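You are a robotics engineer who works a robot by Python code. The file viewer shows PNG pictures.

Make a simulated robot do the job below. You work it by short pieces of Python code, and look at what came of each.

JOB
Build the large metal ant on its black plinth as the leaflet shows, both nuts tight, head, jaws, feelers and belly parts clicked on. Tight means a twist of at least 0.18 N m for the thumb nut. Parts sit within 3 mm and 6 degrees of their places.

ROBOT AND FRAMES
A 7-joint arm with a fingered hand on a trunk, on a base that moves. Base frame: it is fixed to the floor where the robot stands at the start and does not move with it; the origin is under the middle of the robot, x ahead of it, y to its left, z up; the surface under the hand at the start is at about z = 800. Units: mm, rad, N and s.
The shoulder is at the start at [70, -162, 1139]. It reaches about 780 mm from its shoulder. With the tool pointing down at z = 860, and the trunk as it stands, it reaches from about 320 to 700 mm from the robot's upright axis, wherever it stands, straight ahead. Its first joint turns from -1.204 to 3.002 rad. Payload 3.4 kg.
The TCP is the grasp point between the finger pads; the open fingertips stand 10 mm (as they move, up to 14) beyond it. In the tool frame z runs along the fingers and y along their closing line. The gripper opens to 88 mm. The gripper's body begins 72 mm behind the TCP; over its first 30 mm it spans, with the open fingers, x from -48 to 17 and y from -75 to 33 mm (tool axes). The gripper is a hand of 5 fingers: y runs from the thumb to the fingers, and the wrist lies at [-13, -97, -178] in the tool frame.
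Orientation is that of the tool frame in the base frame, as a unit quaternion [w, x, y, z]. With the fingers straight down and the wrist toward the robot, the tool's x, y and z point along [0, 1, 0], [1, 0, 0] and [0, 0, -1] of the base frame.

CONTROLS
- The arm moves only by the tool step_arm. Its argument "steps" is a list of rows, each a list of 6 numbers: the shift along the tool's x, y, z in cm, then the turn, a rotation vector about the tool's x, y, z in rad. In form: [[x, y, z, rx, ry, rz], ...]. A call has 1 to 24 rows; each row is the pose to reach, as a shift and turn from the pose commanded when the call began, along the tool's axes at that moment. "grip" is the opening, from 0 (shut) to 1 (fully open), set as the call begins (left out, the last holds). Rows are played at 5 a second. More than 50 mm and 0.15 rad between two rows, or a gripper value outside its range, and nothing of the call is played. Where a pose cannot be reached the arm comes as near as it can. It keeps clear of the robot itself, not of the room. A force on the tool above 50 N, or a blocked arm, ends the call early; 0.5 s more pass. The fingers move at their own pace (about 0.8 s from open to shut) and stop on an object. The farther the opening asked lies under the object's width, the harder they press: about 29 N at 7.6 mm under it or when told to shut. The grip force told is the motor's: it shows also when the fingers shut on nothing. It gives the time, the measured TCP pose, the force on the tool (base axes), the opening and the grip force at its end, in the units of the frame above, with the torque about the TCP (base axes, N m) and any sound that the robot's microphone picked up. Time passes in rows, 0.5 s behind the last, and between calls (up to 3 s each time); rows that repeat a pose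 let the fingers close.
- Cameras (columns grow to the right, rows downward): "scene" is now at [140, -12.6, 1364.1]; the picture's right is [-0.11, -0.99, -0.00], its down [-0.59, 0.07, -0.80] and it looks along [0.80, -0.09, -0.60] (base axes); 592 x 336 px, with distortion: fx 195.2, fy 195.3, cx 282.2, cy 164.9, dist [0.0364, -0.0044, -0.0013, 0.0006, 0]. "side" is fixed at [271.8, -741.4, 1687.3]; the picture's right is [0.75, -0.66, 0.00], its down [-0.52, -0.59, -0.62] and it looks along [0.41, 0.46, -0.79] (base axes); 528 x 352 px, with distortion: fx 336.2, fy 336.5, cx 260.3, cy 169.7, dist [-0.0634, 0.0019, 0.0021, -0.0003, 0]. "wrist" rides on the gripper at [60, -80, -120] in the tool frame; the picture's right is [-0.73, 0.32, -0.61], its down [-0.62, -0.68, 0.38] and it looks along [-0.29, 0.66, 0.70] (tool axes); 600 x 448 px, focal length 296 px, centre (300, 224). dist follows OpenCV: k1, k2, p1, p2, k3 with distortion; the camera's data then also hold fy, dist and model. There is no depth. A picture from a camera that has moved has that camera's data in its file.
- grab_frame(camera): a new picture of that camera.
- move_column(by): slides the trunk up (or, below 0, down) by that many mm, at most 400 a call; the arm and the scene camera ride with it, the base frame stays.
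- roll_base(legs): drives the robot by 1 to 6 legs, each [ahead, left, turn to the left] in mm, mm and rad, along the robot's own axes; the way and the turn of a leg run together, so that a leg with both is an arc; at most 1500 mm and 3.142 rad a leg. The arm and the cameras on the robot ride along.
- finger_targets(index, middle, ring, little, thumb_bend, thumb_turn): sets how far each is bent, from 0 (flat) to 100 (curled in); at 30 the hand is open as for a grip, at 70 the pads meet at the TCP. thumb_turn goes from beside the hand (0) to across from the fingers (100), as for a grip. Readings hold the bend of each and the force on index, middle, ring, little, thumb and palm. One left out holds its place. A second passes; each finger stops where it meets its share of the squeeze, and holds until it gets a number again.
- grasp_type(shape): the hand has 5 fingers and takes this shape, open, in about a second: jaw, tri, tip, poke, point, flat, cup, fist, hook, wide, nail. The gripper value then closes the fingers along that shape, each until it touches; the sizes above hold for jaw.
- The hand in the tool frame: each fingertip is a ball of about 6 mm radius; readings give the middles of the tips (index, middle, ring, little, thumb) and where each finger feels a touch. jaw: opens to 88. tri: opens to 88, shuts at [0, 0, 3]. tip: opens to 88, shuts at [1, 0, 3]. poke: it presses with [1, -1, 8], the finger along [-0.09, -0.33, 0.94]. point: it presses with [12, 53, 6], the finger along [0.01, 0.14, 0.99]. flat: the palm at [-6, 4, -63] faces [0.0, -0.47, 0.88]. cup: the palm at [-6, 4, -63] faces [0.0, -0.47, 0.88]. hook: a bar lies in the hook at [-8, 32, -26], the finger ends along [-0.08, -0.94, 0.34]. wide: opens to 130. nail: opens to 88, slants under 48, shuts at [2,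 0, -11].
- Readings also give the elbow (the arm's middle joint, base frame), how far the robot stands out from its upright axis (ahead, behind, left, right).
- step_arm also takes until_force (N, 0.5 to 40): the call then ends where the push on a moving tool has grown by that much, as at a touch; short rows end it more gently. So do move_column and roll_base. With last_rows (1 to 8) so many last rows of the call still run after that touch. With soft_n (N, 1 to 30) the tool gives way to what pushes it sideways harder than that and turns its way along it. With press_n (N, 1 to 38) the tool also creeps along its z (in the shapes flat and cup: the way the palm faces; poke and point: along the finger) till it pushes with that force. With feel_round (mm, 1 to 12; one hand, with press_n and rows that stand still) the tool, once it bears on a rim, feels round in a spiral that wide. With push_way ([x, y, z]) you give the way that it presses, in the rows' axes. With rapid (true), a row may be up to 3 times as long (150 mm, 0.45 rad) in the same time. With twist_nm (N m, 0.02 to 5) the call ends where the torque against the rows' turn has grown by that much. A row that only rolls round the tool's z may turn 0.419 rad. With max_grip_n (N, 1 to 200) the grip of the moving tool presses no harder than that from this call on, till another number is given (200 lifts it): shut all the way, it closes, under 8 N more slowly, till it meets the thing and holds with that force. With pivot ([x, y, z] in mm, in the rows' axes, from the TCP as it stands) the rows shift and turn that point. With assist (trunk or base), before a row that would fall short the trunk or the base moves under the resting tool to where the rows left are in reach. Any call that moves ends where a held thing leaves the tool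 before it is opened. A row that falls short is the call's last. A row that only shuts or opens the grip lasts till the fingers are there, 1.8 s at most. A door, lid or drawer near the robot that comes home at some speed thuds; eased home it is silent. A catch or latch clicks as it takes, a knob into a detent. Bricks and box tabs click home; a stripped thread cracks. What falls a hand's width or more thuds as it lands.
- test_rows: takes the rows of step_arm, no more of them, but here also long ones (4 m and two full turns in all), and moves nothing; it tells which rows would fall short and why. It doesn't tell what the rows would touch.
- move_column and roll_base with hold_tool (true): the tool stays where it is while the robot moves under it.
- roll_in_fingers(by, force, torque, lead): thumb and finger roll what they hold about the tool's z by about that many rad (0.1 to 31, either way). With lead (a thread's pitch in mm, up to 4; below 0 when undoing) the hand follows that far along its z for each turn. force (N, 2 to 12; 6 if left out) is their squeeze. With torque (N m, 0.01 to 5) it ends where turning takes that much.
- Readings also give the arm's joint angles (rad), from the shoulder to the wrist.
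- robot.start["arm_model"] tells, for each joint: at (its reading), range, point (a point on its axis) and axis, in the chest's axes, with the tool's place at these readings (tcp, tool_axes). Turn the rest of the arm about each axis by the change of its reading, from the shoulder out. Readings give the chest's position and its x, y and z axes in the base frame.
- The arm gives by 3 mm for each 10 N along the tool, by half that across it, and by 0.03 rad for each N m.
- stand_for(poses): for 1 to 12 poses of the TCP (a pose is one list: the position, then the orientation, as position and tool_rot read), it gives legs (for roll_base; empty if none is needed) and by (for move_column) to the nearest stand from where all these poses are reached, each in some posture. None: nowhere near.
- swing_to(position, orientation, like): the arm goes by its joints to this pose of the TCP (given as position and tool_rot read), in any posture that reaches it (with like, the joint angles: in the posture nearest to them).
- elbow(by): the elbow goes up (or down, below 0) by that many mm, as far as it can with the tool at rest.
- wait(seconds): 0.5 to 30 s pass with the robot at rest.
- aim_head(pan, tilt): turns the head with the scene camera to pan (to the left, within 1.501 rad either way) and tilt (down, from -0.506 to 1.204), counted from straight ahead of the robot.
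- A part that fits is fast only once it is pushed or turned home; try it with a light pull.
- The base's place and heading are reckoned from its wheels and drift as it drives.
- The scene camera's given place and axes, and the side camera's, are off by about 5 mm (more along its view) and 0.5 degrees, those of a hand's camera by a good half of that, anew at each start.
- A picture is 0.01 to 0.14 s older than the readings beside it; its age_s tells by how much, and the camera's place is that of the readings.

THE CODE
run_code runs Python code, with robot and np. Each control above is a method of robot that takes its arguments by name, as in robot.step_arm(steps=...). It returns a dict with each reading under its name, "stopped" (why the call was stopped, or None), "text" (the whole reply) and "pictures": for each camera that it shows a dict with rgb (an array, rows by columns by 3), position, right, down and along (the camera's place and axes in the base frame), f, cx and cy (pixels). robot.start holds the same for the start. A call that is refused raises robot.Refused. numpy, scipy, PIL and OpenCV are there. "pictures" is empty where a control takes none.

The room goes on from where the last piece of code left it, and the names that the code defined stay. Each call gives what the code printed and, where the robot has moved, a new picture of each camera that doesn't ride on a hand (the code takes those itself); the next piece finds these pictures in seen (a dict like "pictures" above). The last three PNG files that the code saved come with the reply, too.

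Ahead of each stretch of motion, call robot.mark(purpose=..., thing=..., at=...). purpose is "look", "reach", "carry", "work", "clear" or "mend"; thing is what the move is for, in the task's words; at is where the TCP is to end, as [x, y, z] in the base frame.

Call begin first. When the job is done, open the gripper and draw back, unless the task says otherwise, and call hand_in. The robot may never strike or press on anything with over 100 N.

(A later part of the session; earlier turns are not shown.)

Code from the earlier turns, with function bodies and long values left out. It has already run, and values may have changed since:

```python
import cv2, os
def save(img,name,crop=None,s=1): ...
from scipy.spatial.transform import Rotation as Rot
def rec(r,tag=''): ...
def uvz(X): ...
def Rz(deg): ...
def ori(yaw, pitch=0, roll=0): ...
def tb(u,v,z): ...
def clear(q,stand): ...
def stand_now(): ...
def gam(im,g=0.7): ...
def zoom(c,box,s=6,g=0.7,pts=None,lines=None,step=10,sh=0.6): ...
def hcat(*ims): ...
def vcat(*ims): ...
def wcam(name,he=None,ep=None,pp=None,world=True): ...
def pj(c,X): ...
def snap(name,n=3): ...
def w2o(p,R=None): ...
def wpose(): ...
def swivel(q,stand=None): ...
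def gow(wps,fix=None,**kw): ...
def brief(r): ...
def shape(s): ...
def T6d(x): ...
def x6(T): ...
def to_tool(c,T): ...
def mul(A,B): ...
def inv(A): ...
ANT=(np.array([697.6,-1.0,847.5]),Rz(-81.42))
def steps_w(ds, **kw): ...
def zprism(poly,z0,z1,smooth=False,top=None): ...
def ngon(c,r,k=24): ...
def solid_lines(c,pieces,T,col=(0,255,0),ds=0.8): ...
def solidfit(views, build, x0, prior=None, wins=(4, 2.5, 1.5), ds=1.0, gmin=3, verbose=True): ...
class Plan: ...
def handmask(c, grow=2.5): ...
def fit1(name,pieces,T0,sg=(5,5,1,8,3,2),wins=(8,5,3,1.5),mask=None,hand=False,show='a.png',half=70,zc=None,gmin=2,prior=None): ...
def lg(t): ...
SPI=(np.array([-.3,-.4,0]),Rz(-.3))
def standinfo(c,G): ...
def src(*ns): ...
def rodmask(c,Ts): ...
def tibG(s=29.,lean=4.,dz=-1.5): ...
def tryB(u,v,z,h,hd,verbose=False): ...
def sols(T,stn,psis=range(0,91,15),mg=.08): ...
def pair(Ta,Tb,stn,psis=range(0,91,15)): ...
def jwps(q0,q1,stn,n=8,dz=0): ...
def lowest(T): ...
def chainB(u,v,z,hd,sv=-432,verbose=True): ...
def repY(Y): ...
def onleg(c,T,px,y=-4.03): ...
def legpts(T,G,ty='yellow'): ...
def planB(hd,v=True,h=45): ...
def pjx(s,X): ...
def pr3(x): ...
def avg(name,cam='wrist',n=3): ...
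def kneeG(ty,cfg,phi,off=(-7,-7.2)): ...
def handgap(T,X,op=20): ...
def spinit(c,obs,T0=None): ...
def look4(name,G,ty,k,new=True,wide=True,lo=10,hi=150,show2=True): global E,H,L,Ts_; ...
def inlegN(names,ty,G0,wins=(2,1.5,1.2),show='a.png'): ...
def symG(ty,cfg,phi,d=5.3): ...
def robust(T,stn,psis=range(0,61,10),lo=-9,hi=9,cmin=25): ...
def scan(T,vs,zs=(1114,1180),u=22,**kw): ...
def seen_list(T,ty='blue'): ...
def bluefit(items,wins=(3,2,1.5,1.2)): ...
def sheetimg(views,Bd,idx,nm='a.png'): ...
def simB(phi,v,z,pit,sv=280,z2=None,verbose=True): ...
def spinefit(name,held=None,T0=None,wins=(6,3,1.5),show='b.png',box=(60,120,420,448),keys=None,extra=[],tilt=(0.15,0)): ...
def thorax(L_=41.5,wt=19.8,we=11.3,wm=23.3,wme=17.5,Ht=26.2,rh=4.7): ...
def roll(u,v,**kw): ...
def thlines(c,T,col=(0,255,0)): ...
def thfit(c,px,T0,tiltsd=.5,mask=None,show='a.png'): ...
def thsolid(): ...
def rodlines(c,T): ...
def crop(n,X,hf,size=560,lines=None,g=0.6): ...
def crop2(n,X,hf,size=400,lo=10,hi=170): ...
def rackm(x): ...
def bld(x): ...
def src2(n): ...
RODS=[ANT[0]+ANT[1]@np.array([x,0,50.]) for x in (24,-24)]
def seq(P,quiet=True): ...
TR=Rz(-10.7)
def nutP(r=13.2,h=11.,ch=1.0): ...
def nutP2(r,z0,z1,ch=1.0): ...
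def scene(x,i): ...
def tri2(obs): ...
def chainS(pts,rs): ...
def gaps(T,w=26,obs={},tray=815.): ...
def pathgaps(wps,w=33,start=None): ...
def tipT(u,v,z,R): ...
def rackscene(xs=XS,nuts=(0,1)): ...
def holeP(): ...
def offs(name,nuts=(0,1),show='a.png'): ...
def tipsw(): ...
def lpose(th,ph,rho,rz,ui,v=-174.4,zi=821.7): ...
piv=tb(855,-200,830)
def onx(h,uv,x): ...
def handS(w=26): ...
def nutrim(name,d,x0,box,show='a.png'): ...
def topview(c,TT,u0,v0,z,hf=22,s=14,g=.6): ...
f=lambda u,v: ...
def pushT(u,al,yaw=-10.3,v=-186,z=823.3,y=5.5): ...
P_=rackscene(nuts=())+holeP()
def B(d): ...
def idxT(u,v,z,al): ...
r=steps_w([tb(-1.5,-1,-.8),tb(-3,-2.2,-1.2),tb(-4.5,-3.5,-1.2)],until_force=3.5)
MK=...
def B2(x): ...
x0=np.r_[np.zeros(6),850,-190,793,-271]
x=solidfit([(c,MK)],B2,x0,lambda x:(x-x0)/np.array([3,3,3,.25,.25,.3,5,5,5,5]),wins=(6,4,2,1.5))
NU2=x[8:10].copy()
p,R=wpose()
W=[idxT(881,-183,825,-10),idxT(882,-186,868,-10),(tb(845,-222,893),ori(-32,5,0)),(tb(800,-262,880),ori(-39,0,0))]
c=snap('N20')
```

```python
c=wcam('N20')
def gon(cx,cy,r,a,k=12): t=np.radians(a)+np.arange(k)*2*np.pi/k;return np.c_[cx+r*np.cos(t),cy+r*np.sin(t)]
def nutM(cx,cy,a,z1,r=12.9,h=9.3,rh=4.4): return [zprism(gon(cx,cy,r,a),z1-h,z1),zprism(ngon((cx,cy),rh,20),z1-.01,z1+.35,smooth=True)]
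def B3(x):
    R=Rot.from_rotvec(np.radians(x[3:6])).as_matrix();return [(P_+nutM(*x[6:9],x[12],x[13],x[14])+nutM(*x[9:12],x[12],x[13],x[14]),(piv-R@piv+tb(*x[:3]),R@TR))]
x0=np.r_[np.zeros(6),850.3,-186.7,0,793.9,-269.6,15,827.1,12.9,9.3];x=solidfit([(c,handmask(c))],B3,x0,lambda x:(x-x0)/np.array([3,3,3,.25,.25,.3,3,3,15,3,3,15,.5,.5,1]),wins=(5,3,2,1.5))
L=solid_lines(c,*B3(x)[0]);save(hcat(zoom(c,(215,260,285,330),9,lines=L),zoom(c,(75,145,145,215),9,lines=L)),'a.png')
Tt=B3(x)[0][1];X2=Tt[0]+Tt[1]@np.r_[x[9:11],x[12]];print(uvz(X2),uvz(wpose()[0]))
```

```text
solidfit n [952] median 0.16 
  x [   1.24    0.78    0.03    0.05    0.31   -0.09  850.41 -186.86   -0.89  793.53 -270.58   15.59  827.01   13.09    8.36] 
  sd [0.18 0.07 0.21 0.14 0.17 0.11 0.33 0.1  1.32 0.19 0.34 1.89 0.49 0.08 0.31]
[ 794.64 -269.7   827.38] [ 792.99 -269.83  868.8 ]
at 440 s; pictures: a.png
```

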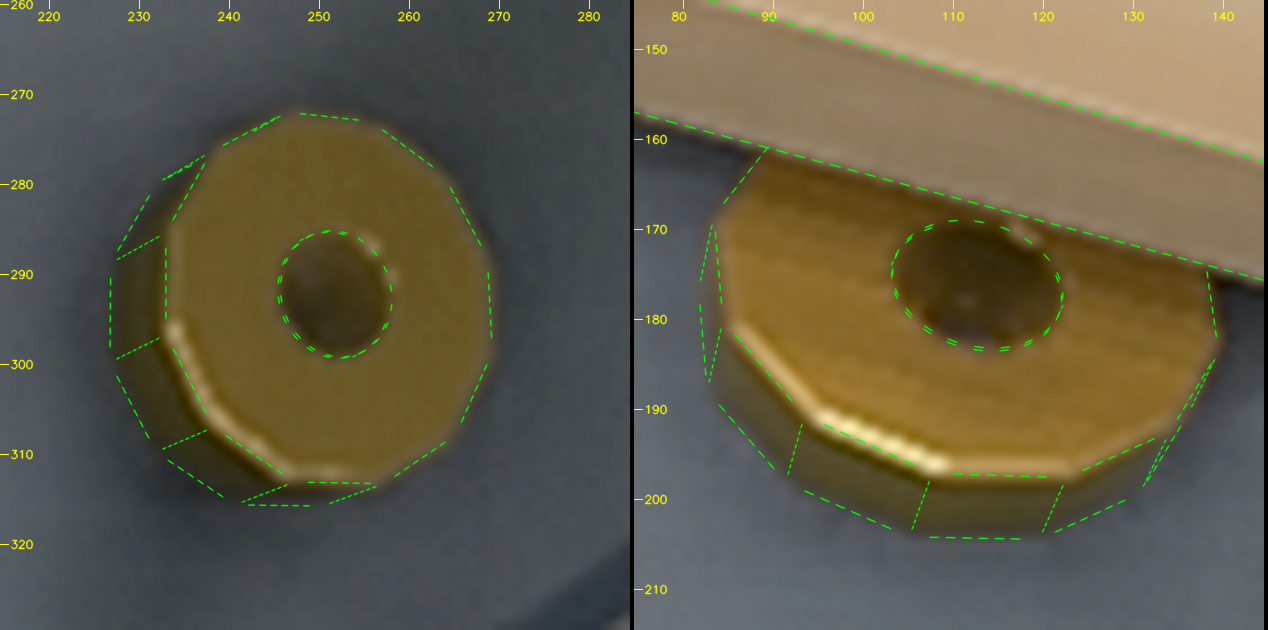

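```python
Rg=ori(-40.2);G_=np.r_[X2[:2],827.9]-Rg@np.array([.5,-.3,0])
gow([(G_+[0,0,14],Rg),(G_,Rg)],v=16,fix=0.5,grip=0.43)
c=snap('N21');print(c['r']['fingertips'])
def nutfit(name,T0,hand=False,sg=(3,3,1,8,2,2),mask=None,show='a.png',wins=(5,3,2,1.5)):
    return fit1(name,nutM(0,0,15,0,13.09,8.4),T0,sg=sg,wins=wins,hand=hand,mask=mask,show=show)
Tn=nutfit('N21',(X2,Rz(-10.1)),sg=(3,3,.5,8,.3,.3));Gt=to_tool(c,Tn);print(Gt[0],x6(Tn))
```

```text
t 442.3 F [-0.2, -0.4, -0.2] T [0.0, 0.0, 0.03] w 37.9 ff 0.0 [0.0, 0.0, 0.0, 0.1, 0.0, 0.0] q [-0.188, 1.805, -1.15, 1.011, -1.171, 0.328, -1.962]
   world [ 730.41 -412.94  828.7 ] [-40.14  -0.1    0.05] err [-0.24  0.2   0.8 ] psi 13 clear 107
[[0.1, 25.5, 2.4], [-7.4, -3.0, -39.3], [-20.8, -5.5, -47.0], [-31.0, -6.4, -51.1], [0.5, -25.1, 3.0]]
solidfit n [96] median 0.30 
  x [ 729.36 -413.45  827.58  -16.15   -0.07   -0.08] 
  sd [0.15 0.35 0.45 1.15 0.29 0.29]
[-1.07 -0.47  1.12] [ 729.36 -413.45  827.58  -16.15   -0.07   -0.08]
at 442 s; pictures: scene, side, a.png
```

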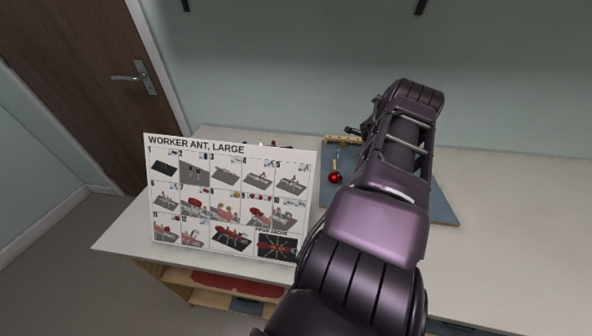

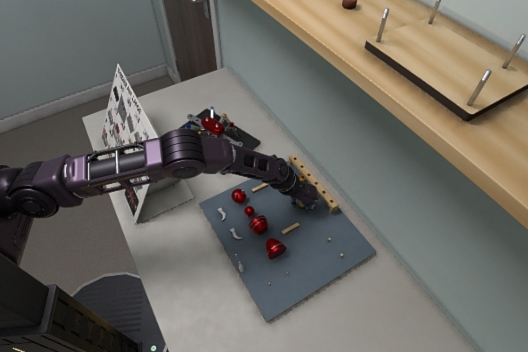

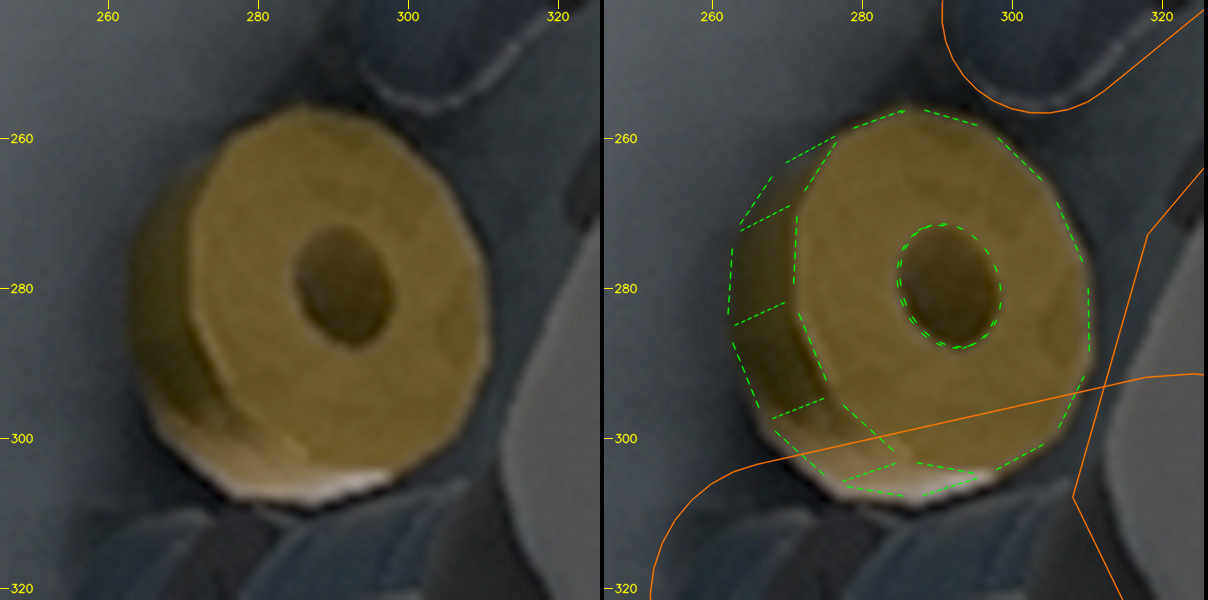

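```python
p,R=wpose();s=R@np.array([-1.3,-.4,.8])
r=steps_w([s]*6,grip=0.15,max_grip_n=8);print(r['fingertips'])
c=snap('N22');Tn=nutfit('N22',(Tn[0],Tn[1]),sg=(3,3,.5,8,2,2));Gt=to_tool(c,Tn);print(Gt[0],x6(Tn))
```

```text
t 443.8 F [-1.1, 0.1, -0.8] T [0.0, 0.05, -0.02] w 21.6 ff 8.2 [6.7, 0.0, 0.0, 0.0, 6.6, 0.0] q [-0.19, 1.808, -1.157, 1.019, -1.171, 0.318, -1.955]
   > mean force: [-0.04, 0.02, 0.12]
   > touch: [[-0.9, 12.7, 2.9], -, -, -, [1.9, -11.9, 1.7]]
   moved [-1.37 -1.04 -1.5 ] world [ 729.04 -413.97  827.2 ] [-40.14  -0.15  -0.06] clear 107
[[-0.3, 17.3, 2.5], [-7.3, -2.7, -48.3], [-19.9, -6.1, -53.2], [-31.0, -5.1, -57.8], [0.9, -15.6, 1.5]]
solidfit n [73] median 0.19 
  x [ 729.07 -413.94  827.51  -20.2    -0.28   -0.17] 
  sd [0.17 0.37 0.47 2.57 1.5  0.98]
[ 0.05 -0.01 -0.31] [ 729.07 -413.94  827.51  -20.2    -0.28   -0.17]
at 444 s; pictures: scene, side, a.png
```

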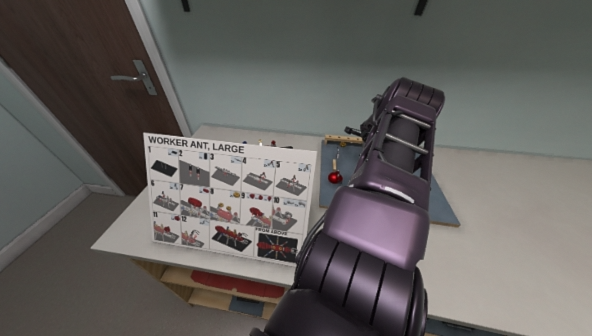

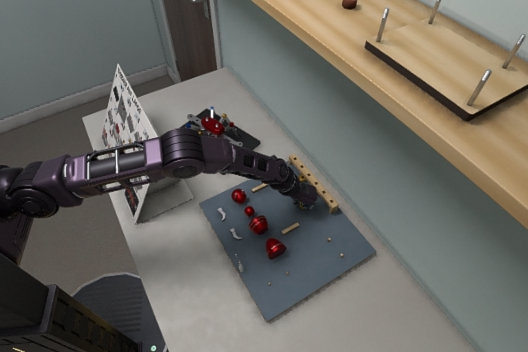

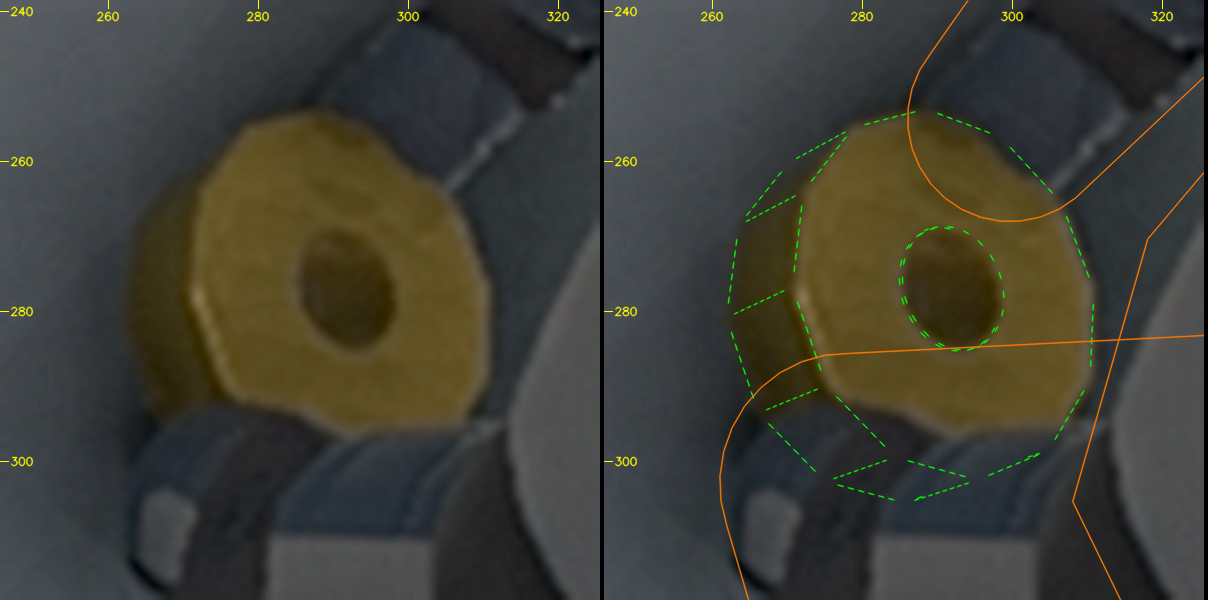

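```python
RT=[tb(693.1,105.6,893),tb(677.3,150.8,893)]
p,R=wpose()
for y2 in (15,25):
    W=[(p+[0,0,45],R),(tb(775,-180,925),ori(-28)),(RT[1]+tb(25,-90,50),ori(y2-8)),(RT[1]+[0,0,40],ori(y2))]
    P=Plan().go(W);P.go([(RT[1]+[0,0,5],ori(y2))]);P.go([(RT[1]+[0,0,5],ori(y2-30))])
y2=20
W=[(p+[0,0,45],R),(tb(775,-180,925),ori(-28)),(RT[1]+tb(25,-90,50),ori(y2-8)),(RT[1]+[0,0,40],ori(y2))]
robot.mark(purpose='carry',thing='first thumb nut',at=[float(a) for a in w2o(RT[1]+[0,0,11])])
gow(W,v=35)
c=snap('N23');save(cv2.resize(gam(c['rgb'],0.7),None,fx=2.2,fy=2.2,interpolation=cv2.INTER_CUBIC),'b.png')
```

```text
go       ok clr  66 mg 0.10 |q6| 0.01 [-0.67  2.47 -0.32  1.59 -1.57  0.22 -1.72] psi 15 clr 66 [677. 151. 933.] [15.  0.  0.]
go       ok clr  49 mg 0.10 |q6| 0.21 [-0.76  2.4  -0.26  1.58 -1.88  0.25 -1.44] psi 17 clr 49 [677. 151. 898.] [15. -0.  0.]
go       ok clr  38 mg 0.10 |q6| 0.25 [-0.85  2.47 -0.12  1.52 -1.6   0.63 -1.22] psi 19 clr 38 [677. 151. 898.] [-15.  -0.   0.]
go       ok clr  71 mg 0.20 |q6| 0.06 [-0.63  2.37 -0.29  1.57 -1.42  0.19 -2.11] psi 22 clr 71 [677. 151. 933.] [25.  0.  0.]
go       ok clr  56 mg 0.13 |q6| 0.07 [-0.74  2.35 -0.27  1.56 -1.81  0.14 -1.71] psi 19 clr 56 [677. 151. 898.] [25. -0.  0.]
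go       ok clr  41 mg 0.16 |q6| 0.15 [-0.81  2.4  -0.12  1.56 -1.74  0.56 -1.29] psi 22 clr 41 [677. 151. 898.] [-5.  0.  0.]
t 448.2 F [0.6, 0.2, 0.0] T [0.04, -0.01, 0.0] w 19.6 ff 7.7 [6.4, 0.0, 0.1, 0.0, 6.4, 0.1] q [-0.691, 2.555, -0.449, 1.62, -1.386, 0.035, -1.883]
   > touch: [[-1.0, 13.0, 2.5], -, -, -, [1.0, -11.7, 2.5]]
   world [692.01  22.13 935.  ] [19.68  0.12  0.23] err [-1.52 -0.26  2.  ] psi 6 clear 67
at 448 s; pictures: scene, side, b.png
```

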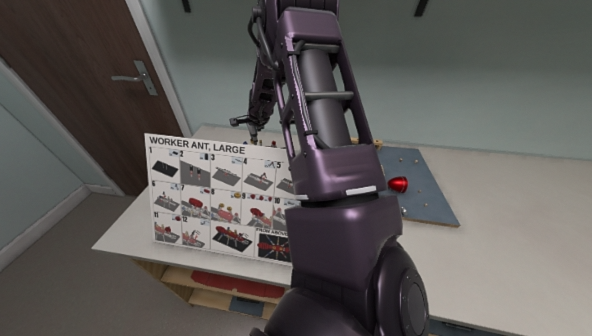

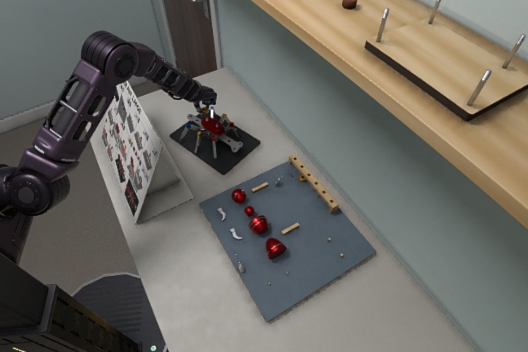

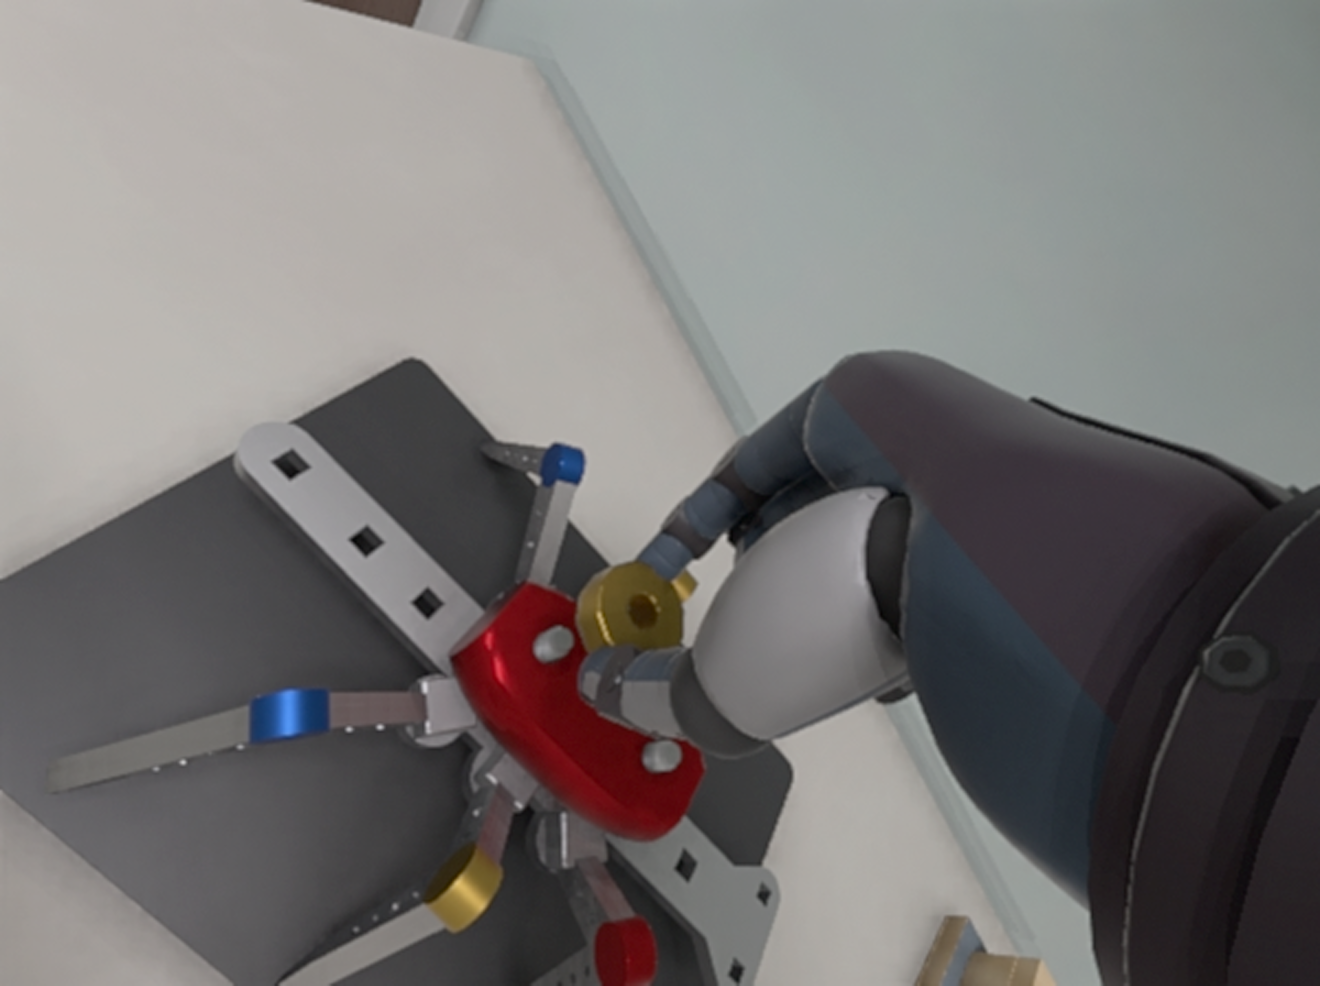

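```python
import types
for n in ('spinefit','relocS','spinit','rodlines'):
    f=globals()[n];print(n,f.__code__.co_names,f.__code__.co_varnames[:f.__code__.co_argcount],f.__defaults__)
src('relocS')
Gn=nutfit('N23',to_tool(wcam('N22'),Tn),hand=True,sg=(2,2,1,8,4,4),mask=[np.array([[262,294],[330,290],[330,340],[262,340]],np.float32),np.array([[286,258],[300,235],[330,250],[312,275],[303,263]],np.float32)]);print(Gn[0],x6(Gn))
c=wcam('N23');Ts=spinefit('N23',held=None,T0=SPI,box=(90,170,380,448));print(x6(Ts),x6(SPI),x6(ANT))
```

```text
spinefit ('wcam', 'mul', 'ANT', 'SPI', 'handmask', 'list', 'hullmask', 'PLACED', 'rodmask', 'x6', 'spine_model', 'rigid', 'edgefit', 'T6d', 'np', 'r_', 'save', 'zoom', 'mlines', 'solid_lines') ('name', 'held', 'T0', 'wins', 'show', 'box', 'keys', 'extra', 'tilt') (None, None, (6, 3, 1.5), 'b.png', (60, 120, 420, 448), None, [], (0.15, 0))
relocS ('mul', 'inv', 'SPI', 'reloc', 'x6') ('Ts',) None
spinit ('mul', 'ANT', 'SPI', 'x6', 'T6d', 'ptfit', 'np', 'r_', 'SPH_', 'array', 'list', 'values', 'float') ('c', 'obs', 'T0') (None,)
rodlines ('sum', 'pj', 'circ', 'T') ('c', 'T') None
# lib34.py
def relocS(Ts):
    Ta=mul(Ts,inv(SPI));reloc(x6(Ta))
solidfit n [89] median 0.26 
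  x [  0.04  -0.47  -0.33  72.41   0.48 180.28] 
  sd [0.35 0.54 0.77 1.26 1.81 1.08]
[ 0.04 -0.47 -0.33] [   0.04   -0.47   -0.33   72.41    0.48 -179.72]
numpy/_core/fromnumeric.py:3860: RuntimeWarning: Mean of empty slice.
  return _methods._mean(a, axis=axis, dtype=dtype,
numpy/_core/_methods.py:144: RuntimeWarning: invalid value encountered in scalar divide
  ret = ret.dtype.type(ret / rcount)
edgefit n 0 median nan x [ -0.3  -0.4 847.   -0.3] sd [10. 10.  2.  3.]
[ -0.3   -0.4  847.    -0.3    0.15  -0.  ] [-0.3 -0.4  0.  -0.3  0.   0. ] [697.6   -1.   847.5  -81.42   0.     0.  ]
at 448 s; pictures: a.png, b.png
```

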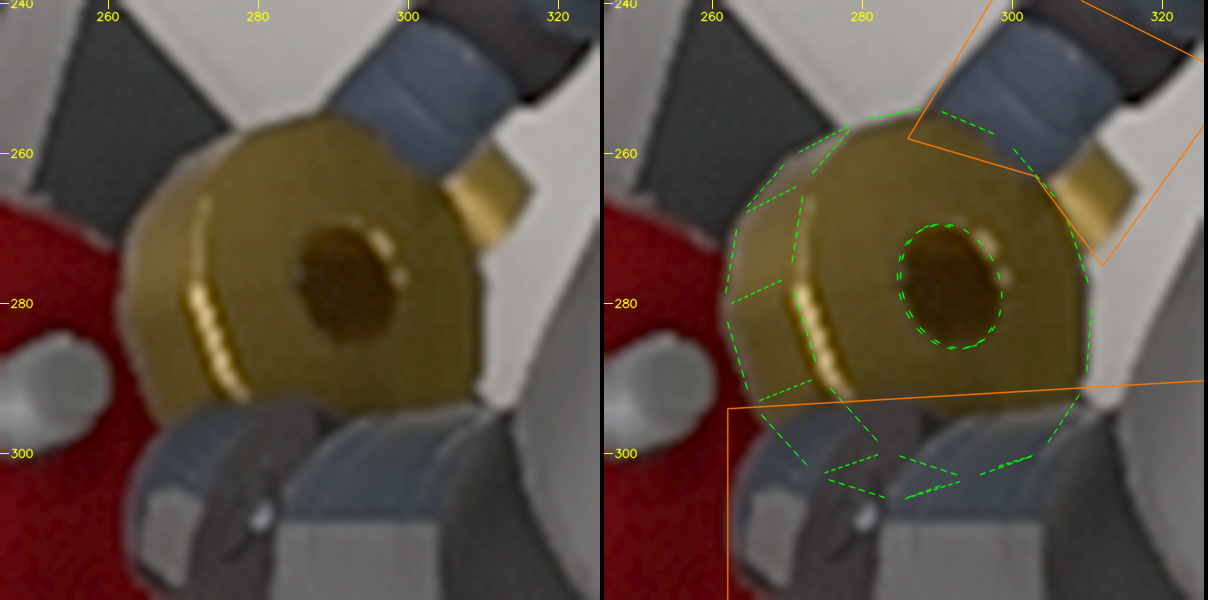

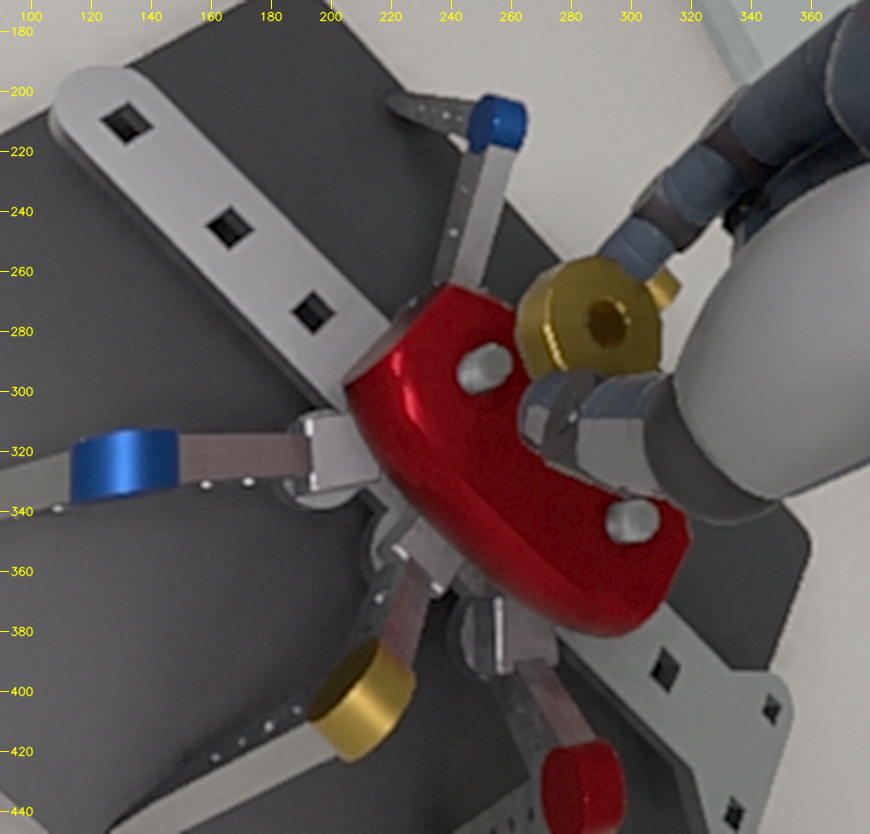

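```python
Ts=spinefit('N23',box=(90,170,380,448));print(x6(Ts),x6(mul(ANT,SPI)))
def rodM(xs=(-24,24),top=45.5): return [zprism(ngon((x_,0),4.0,20),38.6,top-.8,smooth=True) for x_ in xs]
def rodfit(name,T0,xs=(-24,24),mask=None,sg=(3,3,.6,.5,.1,.1),show='a.png'):
    c=wcam(name);m=handmask(c,1.0) if mask is None else mask;x0=x6(T0)
    x=solidfit([(c,m)],lambda x:[(rodM(xs),T6d(x))],x0,lambda x:(x-x0)/np.array(sg),wins=(4,2.5,1.5),ds=.5);T=T6d(x);ims=[]
    for x_ in xs:
        p=pj(c,T[0]+T[1]@[x_,0,42]);ims.append(zoom(c,(p[0]-22,p[1]-22,p[0]+22,p[1]+22),13,lines=solid_lines(c,rodM(xs),T,ds=.5)))
    save(hcat(*ims),show);return T
Tr=rodfit('N23',mul(Ts,inv(SPI)));print(x6(Tr));c=wcam('N23')
for x_ in (-24,24): X=Tr[0]+Tr[1]@[x_,0,45.5];print(uvz(X),c['tR'].T@(X-c['tp']))
```

```text
edgefit n 435 median 0.20 x [699.85  -1.23 846.9  -81.51] sd [0.1  0.08 0.2  0.03]
[699.85  -1.23 846.9  -81.51   0.15   0.  ] [697.16  -0.76 847.5  -81.72   0.     0.  ]
solidfit n [98] median 0.40 
  x [699.35  -0.88 847.29 -81.88   0.16   0.  ] 
  sd [0.33 0.18 0.54 0.29 0.1  0.1 ]
[699.35  -0.88 847.29 -81.88   0.16   0.  ]
[679.65 151.58 892.86] [-0.91  3.86 42.14]
[695.14 106.15 892.73] [-47.94  -5.76  42.07]
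at 448 s; pictures: b.png, a.png
```

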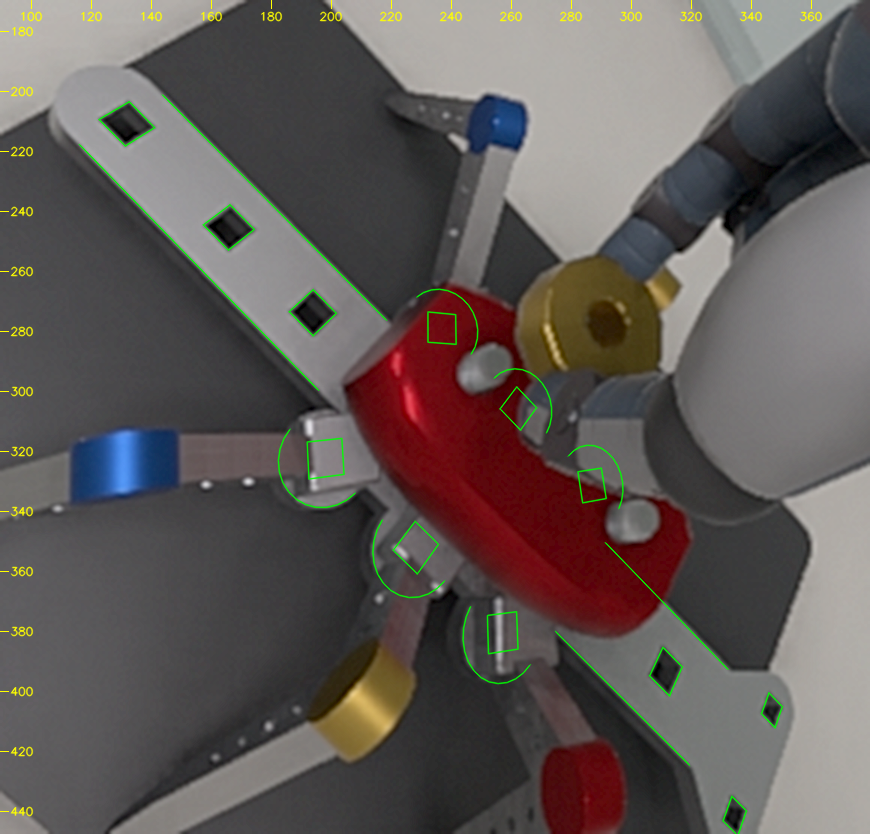

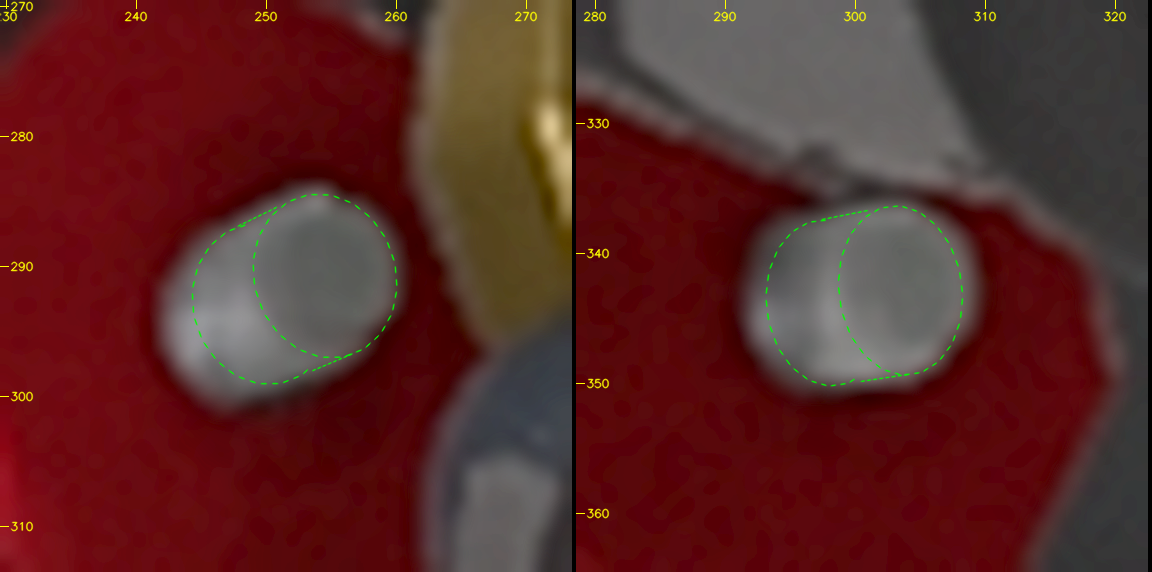

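```python
def rodM(xs=(-24,24),top=46.,bot=36.3,r=4.1): return [zprism(ngon((x_,0),r,20),bot,top,smooth=True) for x_ in xs]
c=wcam('N23');Ta=mul(Ts,inv(SPI));cs=[c,wcam('X8'),wcam('X7')]
TA=[Ta,mul(spinefit('X8',show=None),inv(SPI)),mul(spinefit('X7',show=None),inv(SPI))]
def Br(x): return [([zprism(ngon((-24+x[0],x[1]),x[6],20),x[5],x[4],smooth=True),zprism(ngon((24+x[2],x[3]),x[6],20),x[5],x[4],smooth=True)],(T[0]+x[7+3*i:10+3*i],T[1])) for i,T in enumerate(TA)]
x0=np.r_[0,0,0,0,46,36.3,4.1,np.zeros(9)];x=solidfit([(k,handmask(k,1.)) for k in cs],Br,x0,lambda x:(x-x0)/np.r_[[1.5]*6,.3,[.15,.15,.3]*3],wins=(3,2,1.5),ds=.5)
ims=[]
for i,k in enumerate(cs):
    for x_ in (-24,24):
        p=pj(k,TA[i][0]+TA[i][1]@[x_,0,42]);ims.append(zoom(k,(p[0]-20,p[1]-20,p[0]+20,p[1]+20),10,lines=solid_lines(k,*Br(x)[i],ds=.5)))
save(vcat(hcat(*ims[::2]),hcat(*ims[1::2])),'a.png');XR=x.copy()
T=Br(x)[0][1]
for a in ((-24+x[0],x[1],x[4]),(24+x[2],x[3],x[4])): X=T[0]+T[1]@a;print(uvz(X),c['tR'].T@(X-c['tp']))
P=Plan();P.copy().elbow(25);P.copy().stand(v=-30,u=28,hold=True);P.copy().stand(v=20,u=28,hold=True)
```

```text
edgefit n 322 median 0.26 x [698.11  -2.54 847.14 -81.82] sd [0.09 0.13 0.32 0.04]
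edgefit n 186 median 0.12 x [696.93  -3.05 846.81 -81.81] sd [0.1  0.13 0.3  0.04]
solidfit n [115, 162, 86] median 0.25 
  x [-0.97 -0.94 -0.92 -1.17 45.76 37.46  4.12  0.02 -0.03  0.06 -0.03  0.06 -0.07 -0.01 -0.01  0.04] 
  sd [0.13 0.13 0.19 0.14 0.29 0.32 0.05 0.15 0.13 0.26 0.12 0.12 0.25 0.12 0.13 0.24]
[679.23 151.66 892.79] [-0.63  3.54 42.22]
[695.04 106.29 892.66] [-47.77  -5.77  42.14]
elb-16   FAIL clr  67 mg 0.01 |q6| 0.04 [-0.59  2.35 -0.27  1.62 -1.67  0.29 -1.81] psi 25 clr 67 [674. 146. 938.] [20.  0.  0.]
stand    ok clr  67 mg 0.10 |q6| 0.13 [-0.39  2.32 -0.54  1.75 -1.91  0.17 -1.65] psi 22 clr 67 [674. 146. 938.] [20.  0.  0.]
stand    ok clr  67 mg 0.10 |q6| 0.13 [-0.21  2.28 -0.72  1.8  -2.01  0.14 -1.67] psi 25 clr 67 [674. 146. 938.] [20.  0.  0.]
at 448 s; pictures: a.png
```

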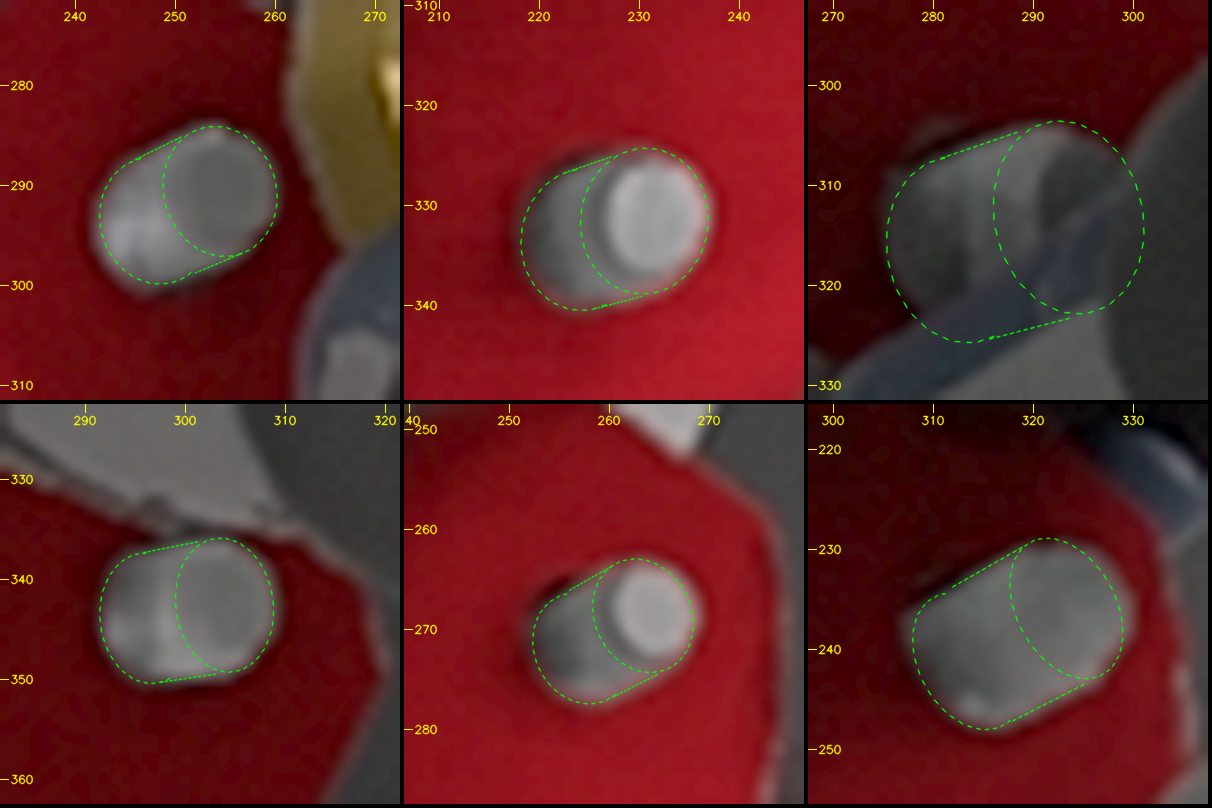

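```python
r=rec(robot.elbow(by=-20));brief(r);print(swivel(np.array(r['joint angles'])),clear(np.array(r['joint angles']),stand_now()))
Xr=T[0]+T[1]@(-24+XR[0],XR[1],XR[4]);Rn=ori(20)
gow([(Xr+[0,0,28]-Rn@np.array([.05,-.3,0]),Rn)],fix=0,v=10)
c=snap('N24');Ts=spinefit('N24',T0=Ts,box=(90,170,380,448))
def rodtool(name,Ts,i):
    c=wcam(name);Ta=mul(Ts,inv(SPI));X=Ta[0]+Ta[1]@((-24+XR[0],XR[1],XR[4]) if i else (24+XR[2],XR[3],XR[4]))
    P_=[zprism(ngon((-24+XR[0],XR[1]),XR[6],20),XR[5],XR[4],smooth=True),zprism(ngon((24+XR[2],XR[3]),XR[6],20),XR[5],XR[4],smooth=True)]
    save(zoom(c,(225,240,340,365),7,lines=solid_lines(c,P_,Ta,ds=.5)),'a.png');return c['tR'].T@(X-c['tp'])
print(rodtool('N24',Ts,1))
```

```text
t 449.4 F [-0.2, 0.0, -1.1] T [-0.01, 0.03, 0.05] w 19.5 ff 7.7 [6.4, 0.0, 0.0, 0.1, 6.5, 0.1] q [-0.593, 2.361, -0.274, 1.623, -1.669, 0.281, -1.799]
   > touch: [[-1.8, 13.6, 2.6], -, -, -, [1.0, -12.0, 3.6]]
24.157315190979865 66.47602329129352
t 450.4 F [0.2, 0.2, 0.4] T [0.02, 0.01, 0.0] w 19.5 ff 8.0 [6.9, 0.1, 0.0, 0.0, 7.0, 0.1] q [-0.628, 2.286, -0.199, 1.588, -1.717, 0.33, -1.822]
   > touch: [[-1.6, 12.7, 2.8], -, -, -, [1.0, -11.9, 3.2]]
   world [696.6   22.55 919.6 ] [20.25  0.05  0.32] err [ 0.71 -0.44 -1.19] psi 29 clear 66
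edgefit n 457 median 0.20 x [699.44  -0.97 845.18 -81.54] sd [0.11 0.08 0.22 0.03]
[ 0.95 -1.14 28.59]
at 450 s; pictures: scene, side, b.png, a.png
```

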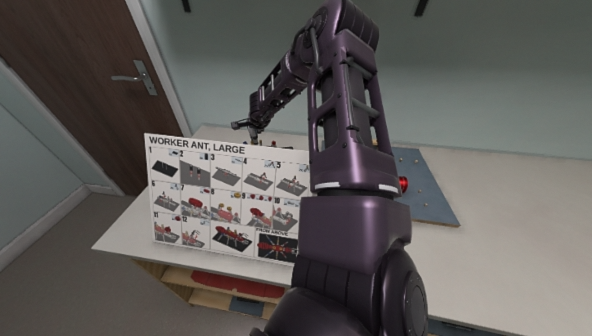

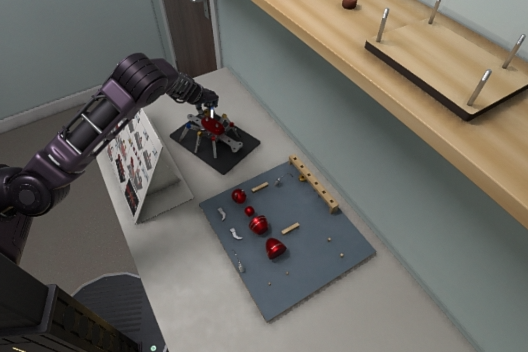

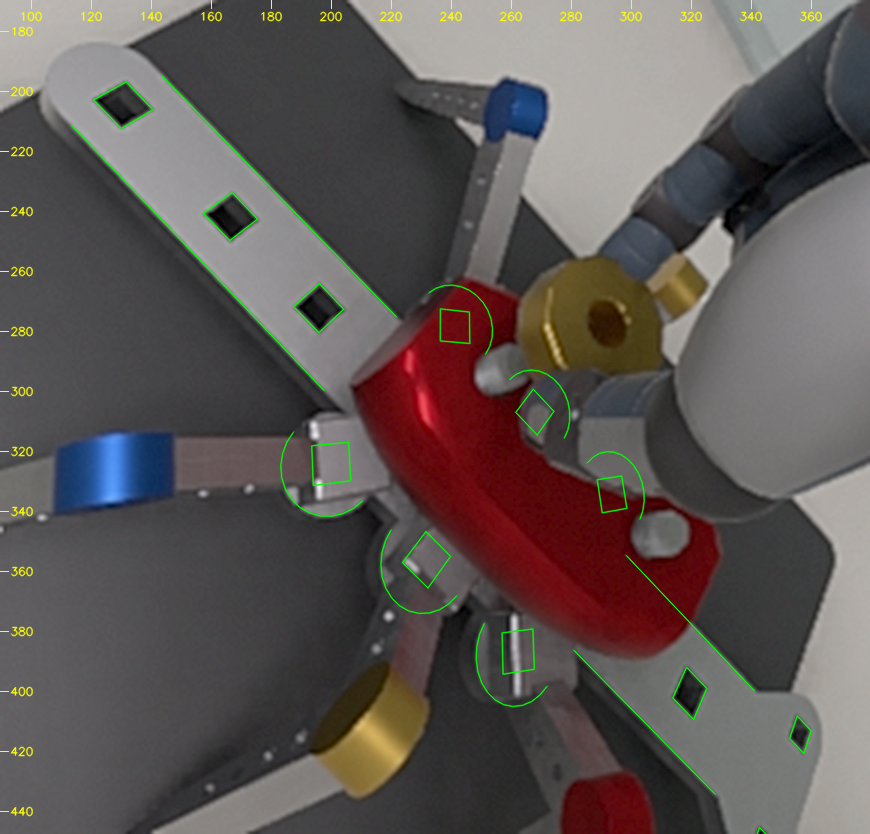

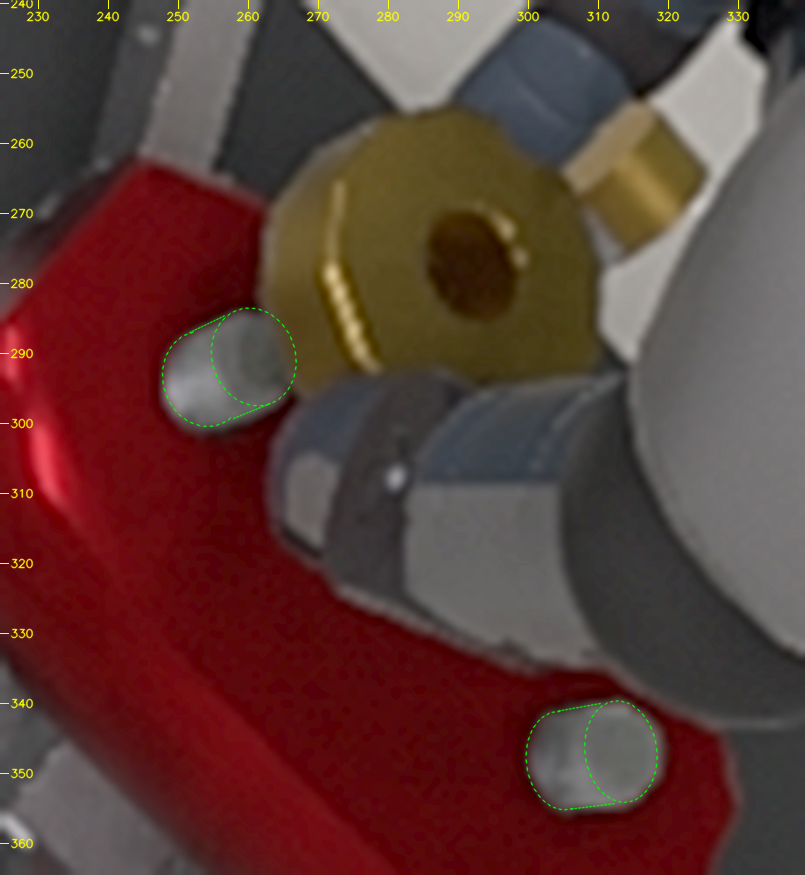

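```python
def tsteps(ds,**kw):
    p,R=wpose();return steps_w([R@np.array(a,float) for a in ds],**kw)
tsteps([(.5,-.5,5),(.9,-.85,11),(.9,-.85,14)])
c=snap('N25');Ts=spinefit('N25',T0=Ts,box=(90,170,380,448));print(rodtool('N25',Ts,1))
MN=[np.array([[262,293],[330,289],[330,340],[262,340]],np.float32),np.array([[286,258],[300,235],[330,250],[312,278],[303,264]],np.float32)]
Gn=nutfit('N25',Gn,hand=True,sg=(2,2,.4,8,4,4),mask=MN,show='c.png');print(x6(Gn))
```

```text
t 451.5 F [0.2, -0.8, -0.9] T [0.01, 0.0, -0.03] w 19.5 ff 7.6 [6.9, 0.1, 0.0, 0.0, 6.9, 0.0] q [-0.672, 2.269, -0.173, 1.585, -1.813, 0.328, -1.735]
   > touch: [[-2.2, 12.7, 3.2], -, -, -, [1.9, -12.4, 2.7]]
   moved [ -0.32   0.59 -13.  ] world [696.29  23.14 906.6 ] [20.25 -0.04  0.25] clear 59
edgefit n 439 median 0.17 x [699.21  -1.61 846.72 -81.51] sd [0.11 0.08 0.21 0.03]
[-0.13 -1.47 14.06]
solidfit n [86] median 0.29 
  x [   0.04   -0.34   -0.34   73.07   -0.86 -179.76] 
  sd [0.2  0.29 0.38 1.39 1.89 1.11]
[   0.04   -0.34   -0.34   73.07   -0.86 -179.76]
at 452 s; pictures: scene, side, b.png, a.png, c.png
```

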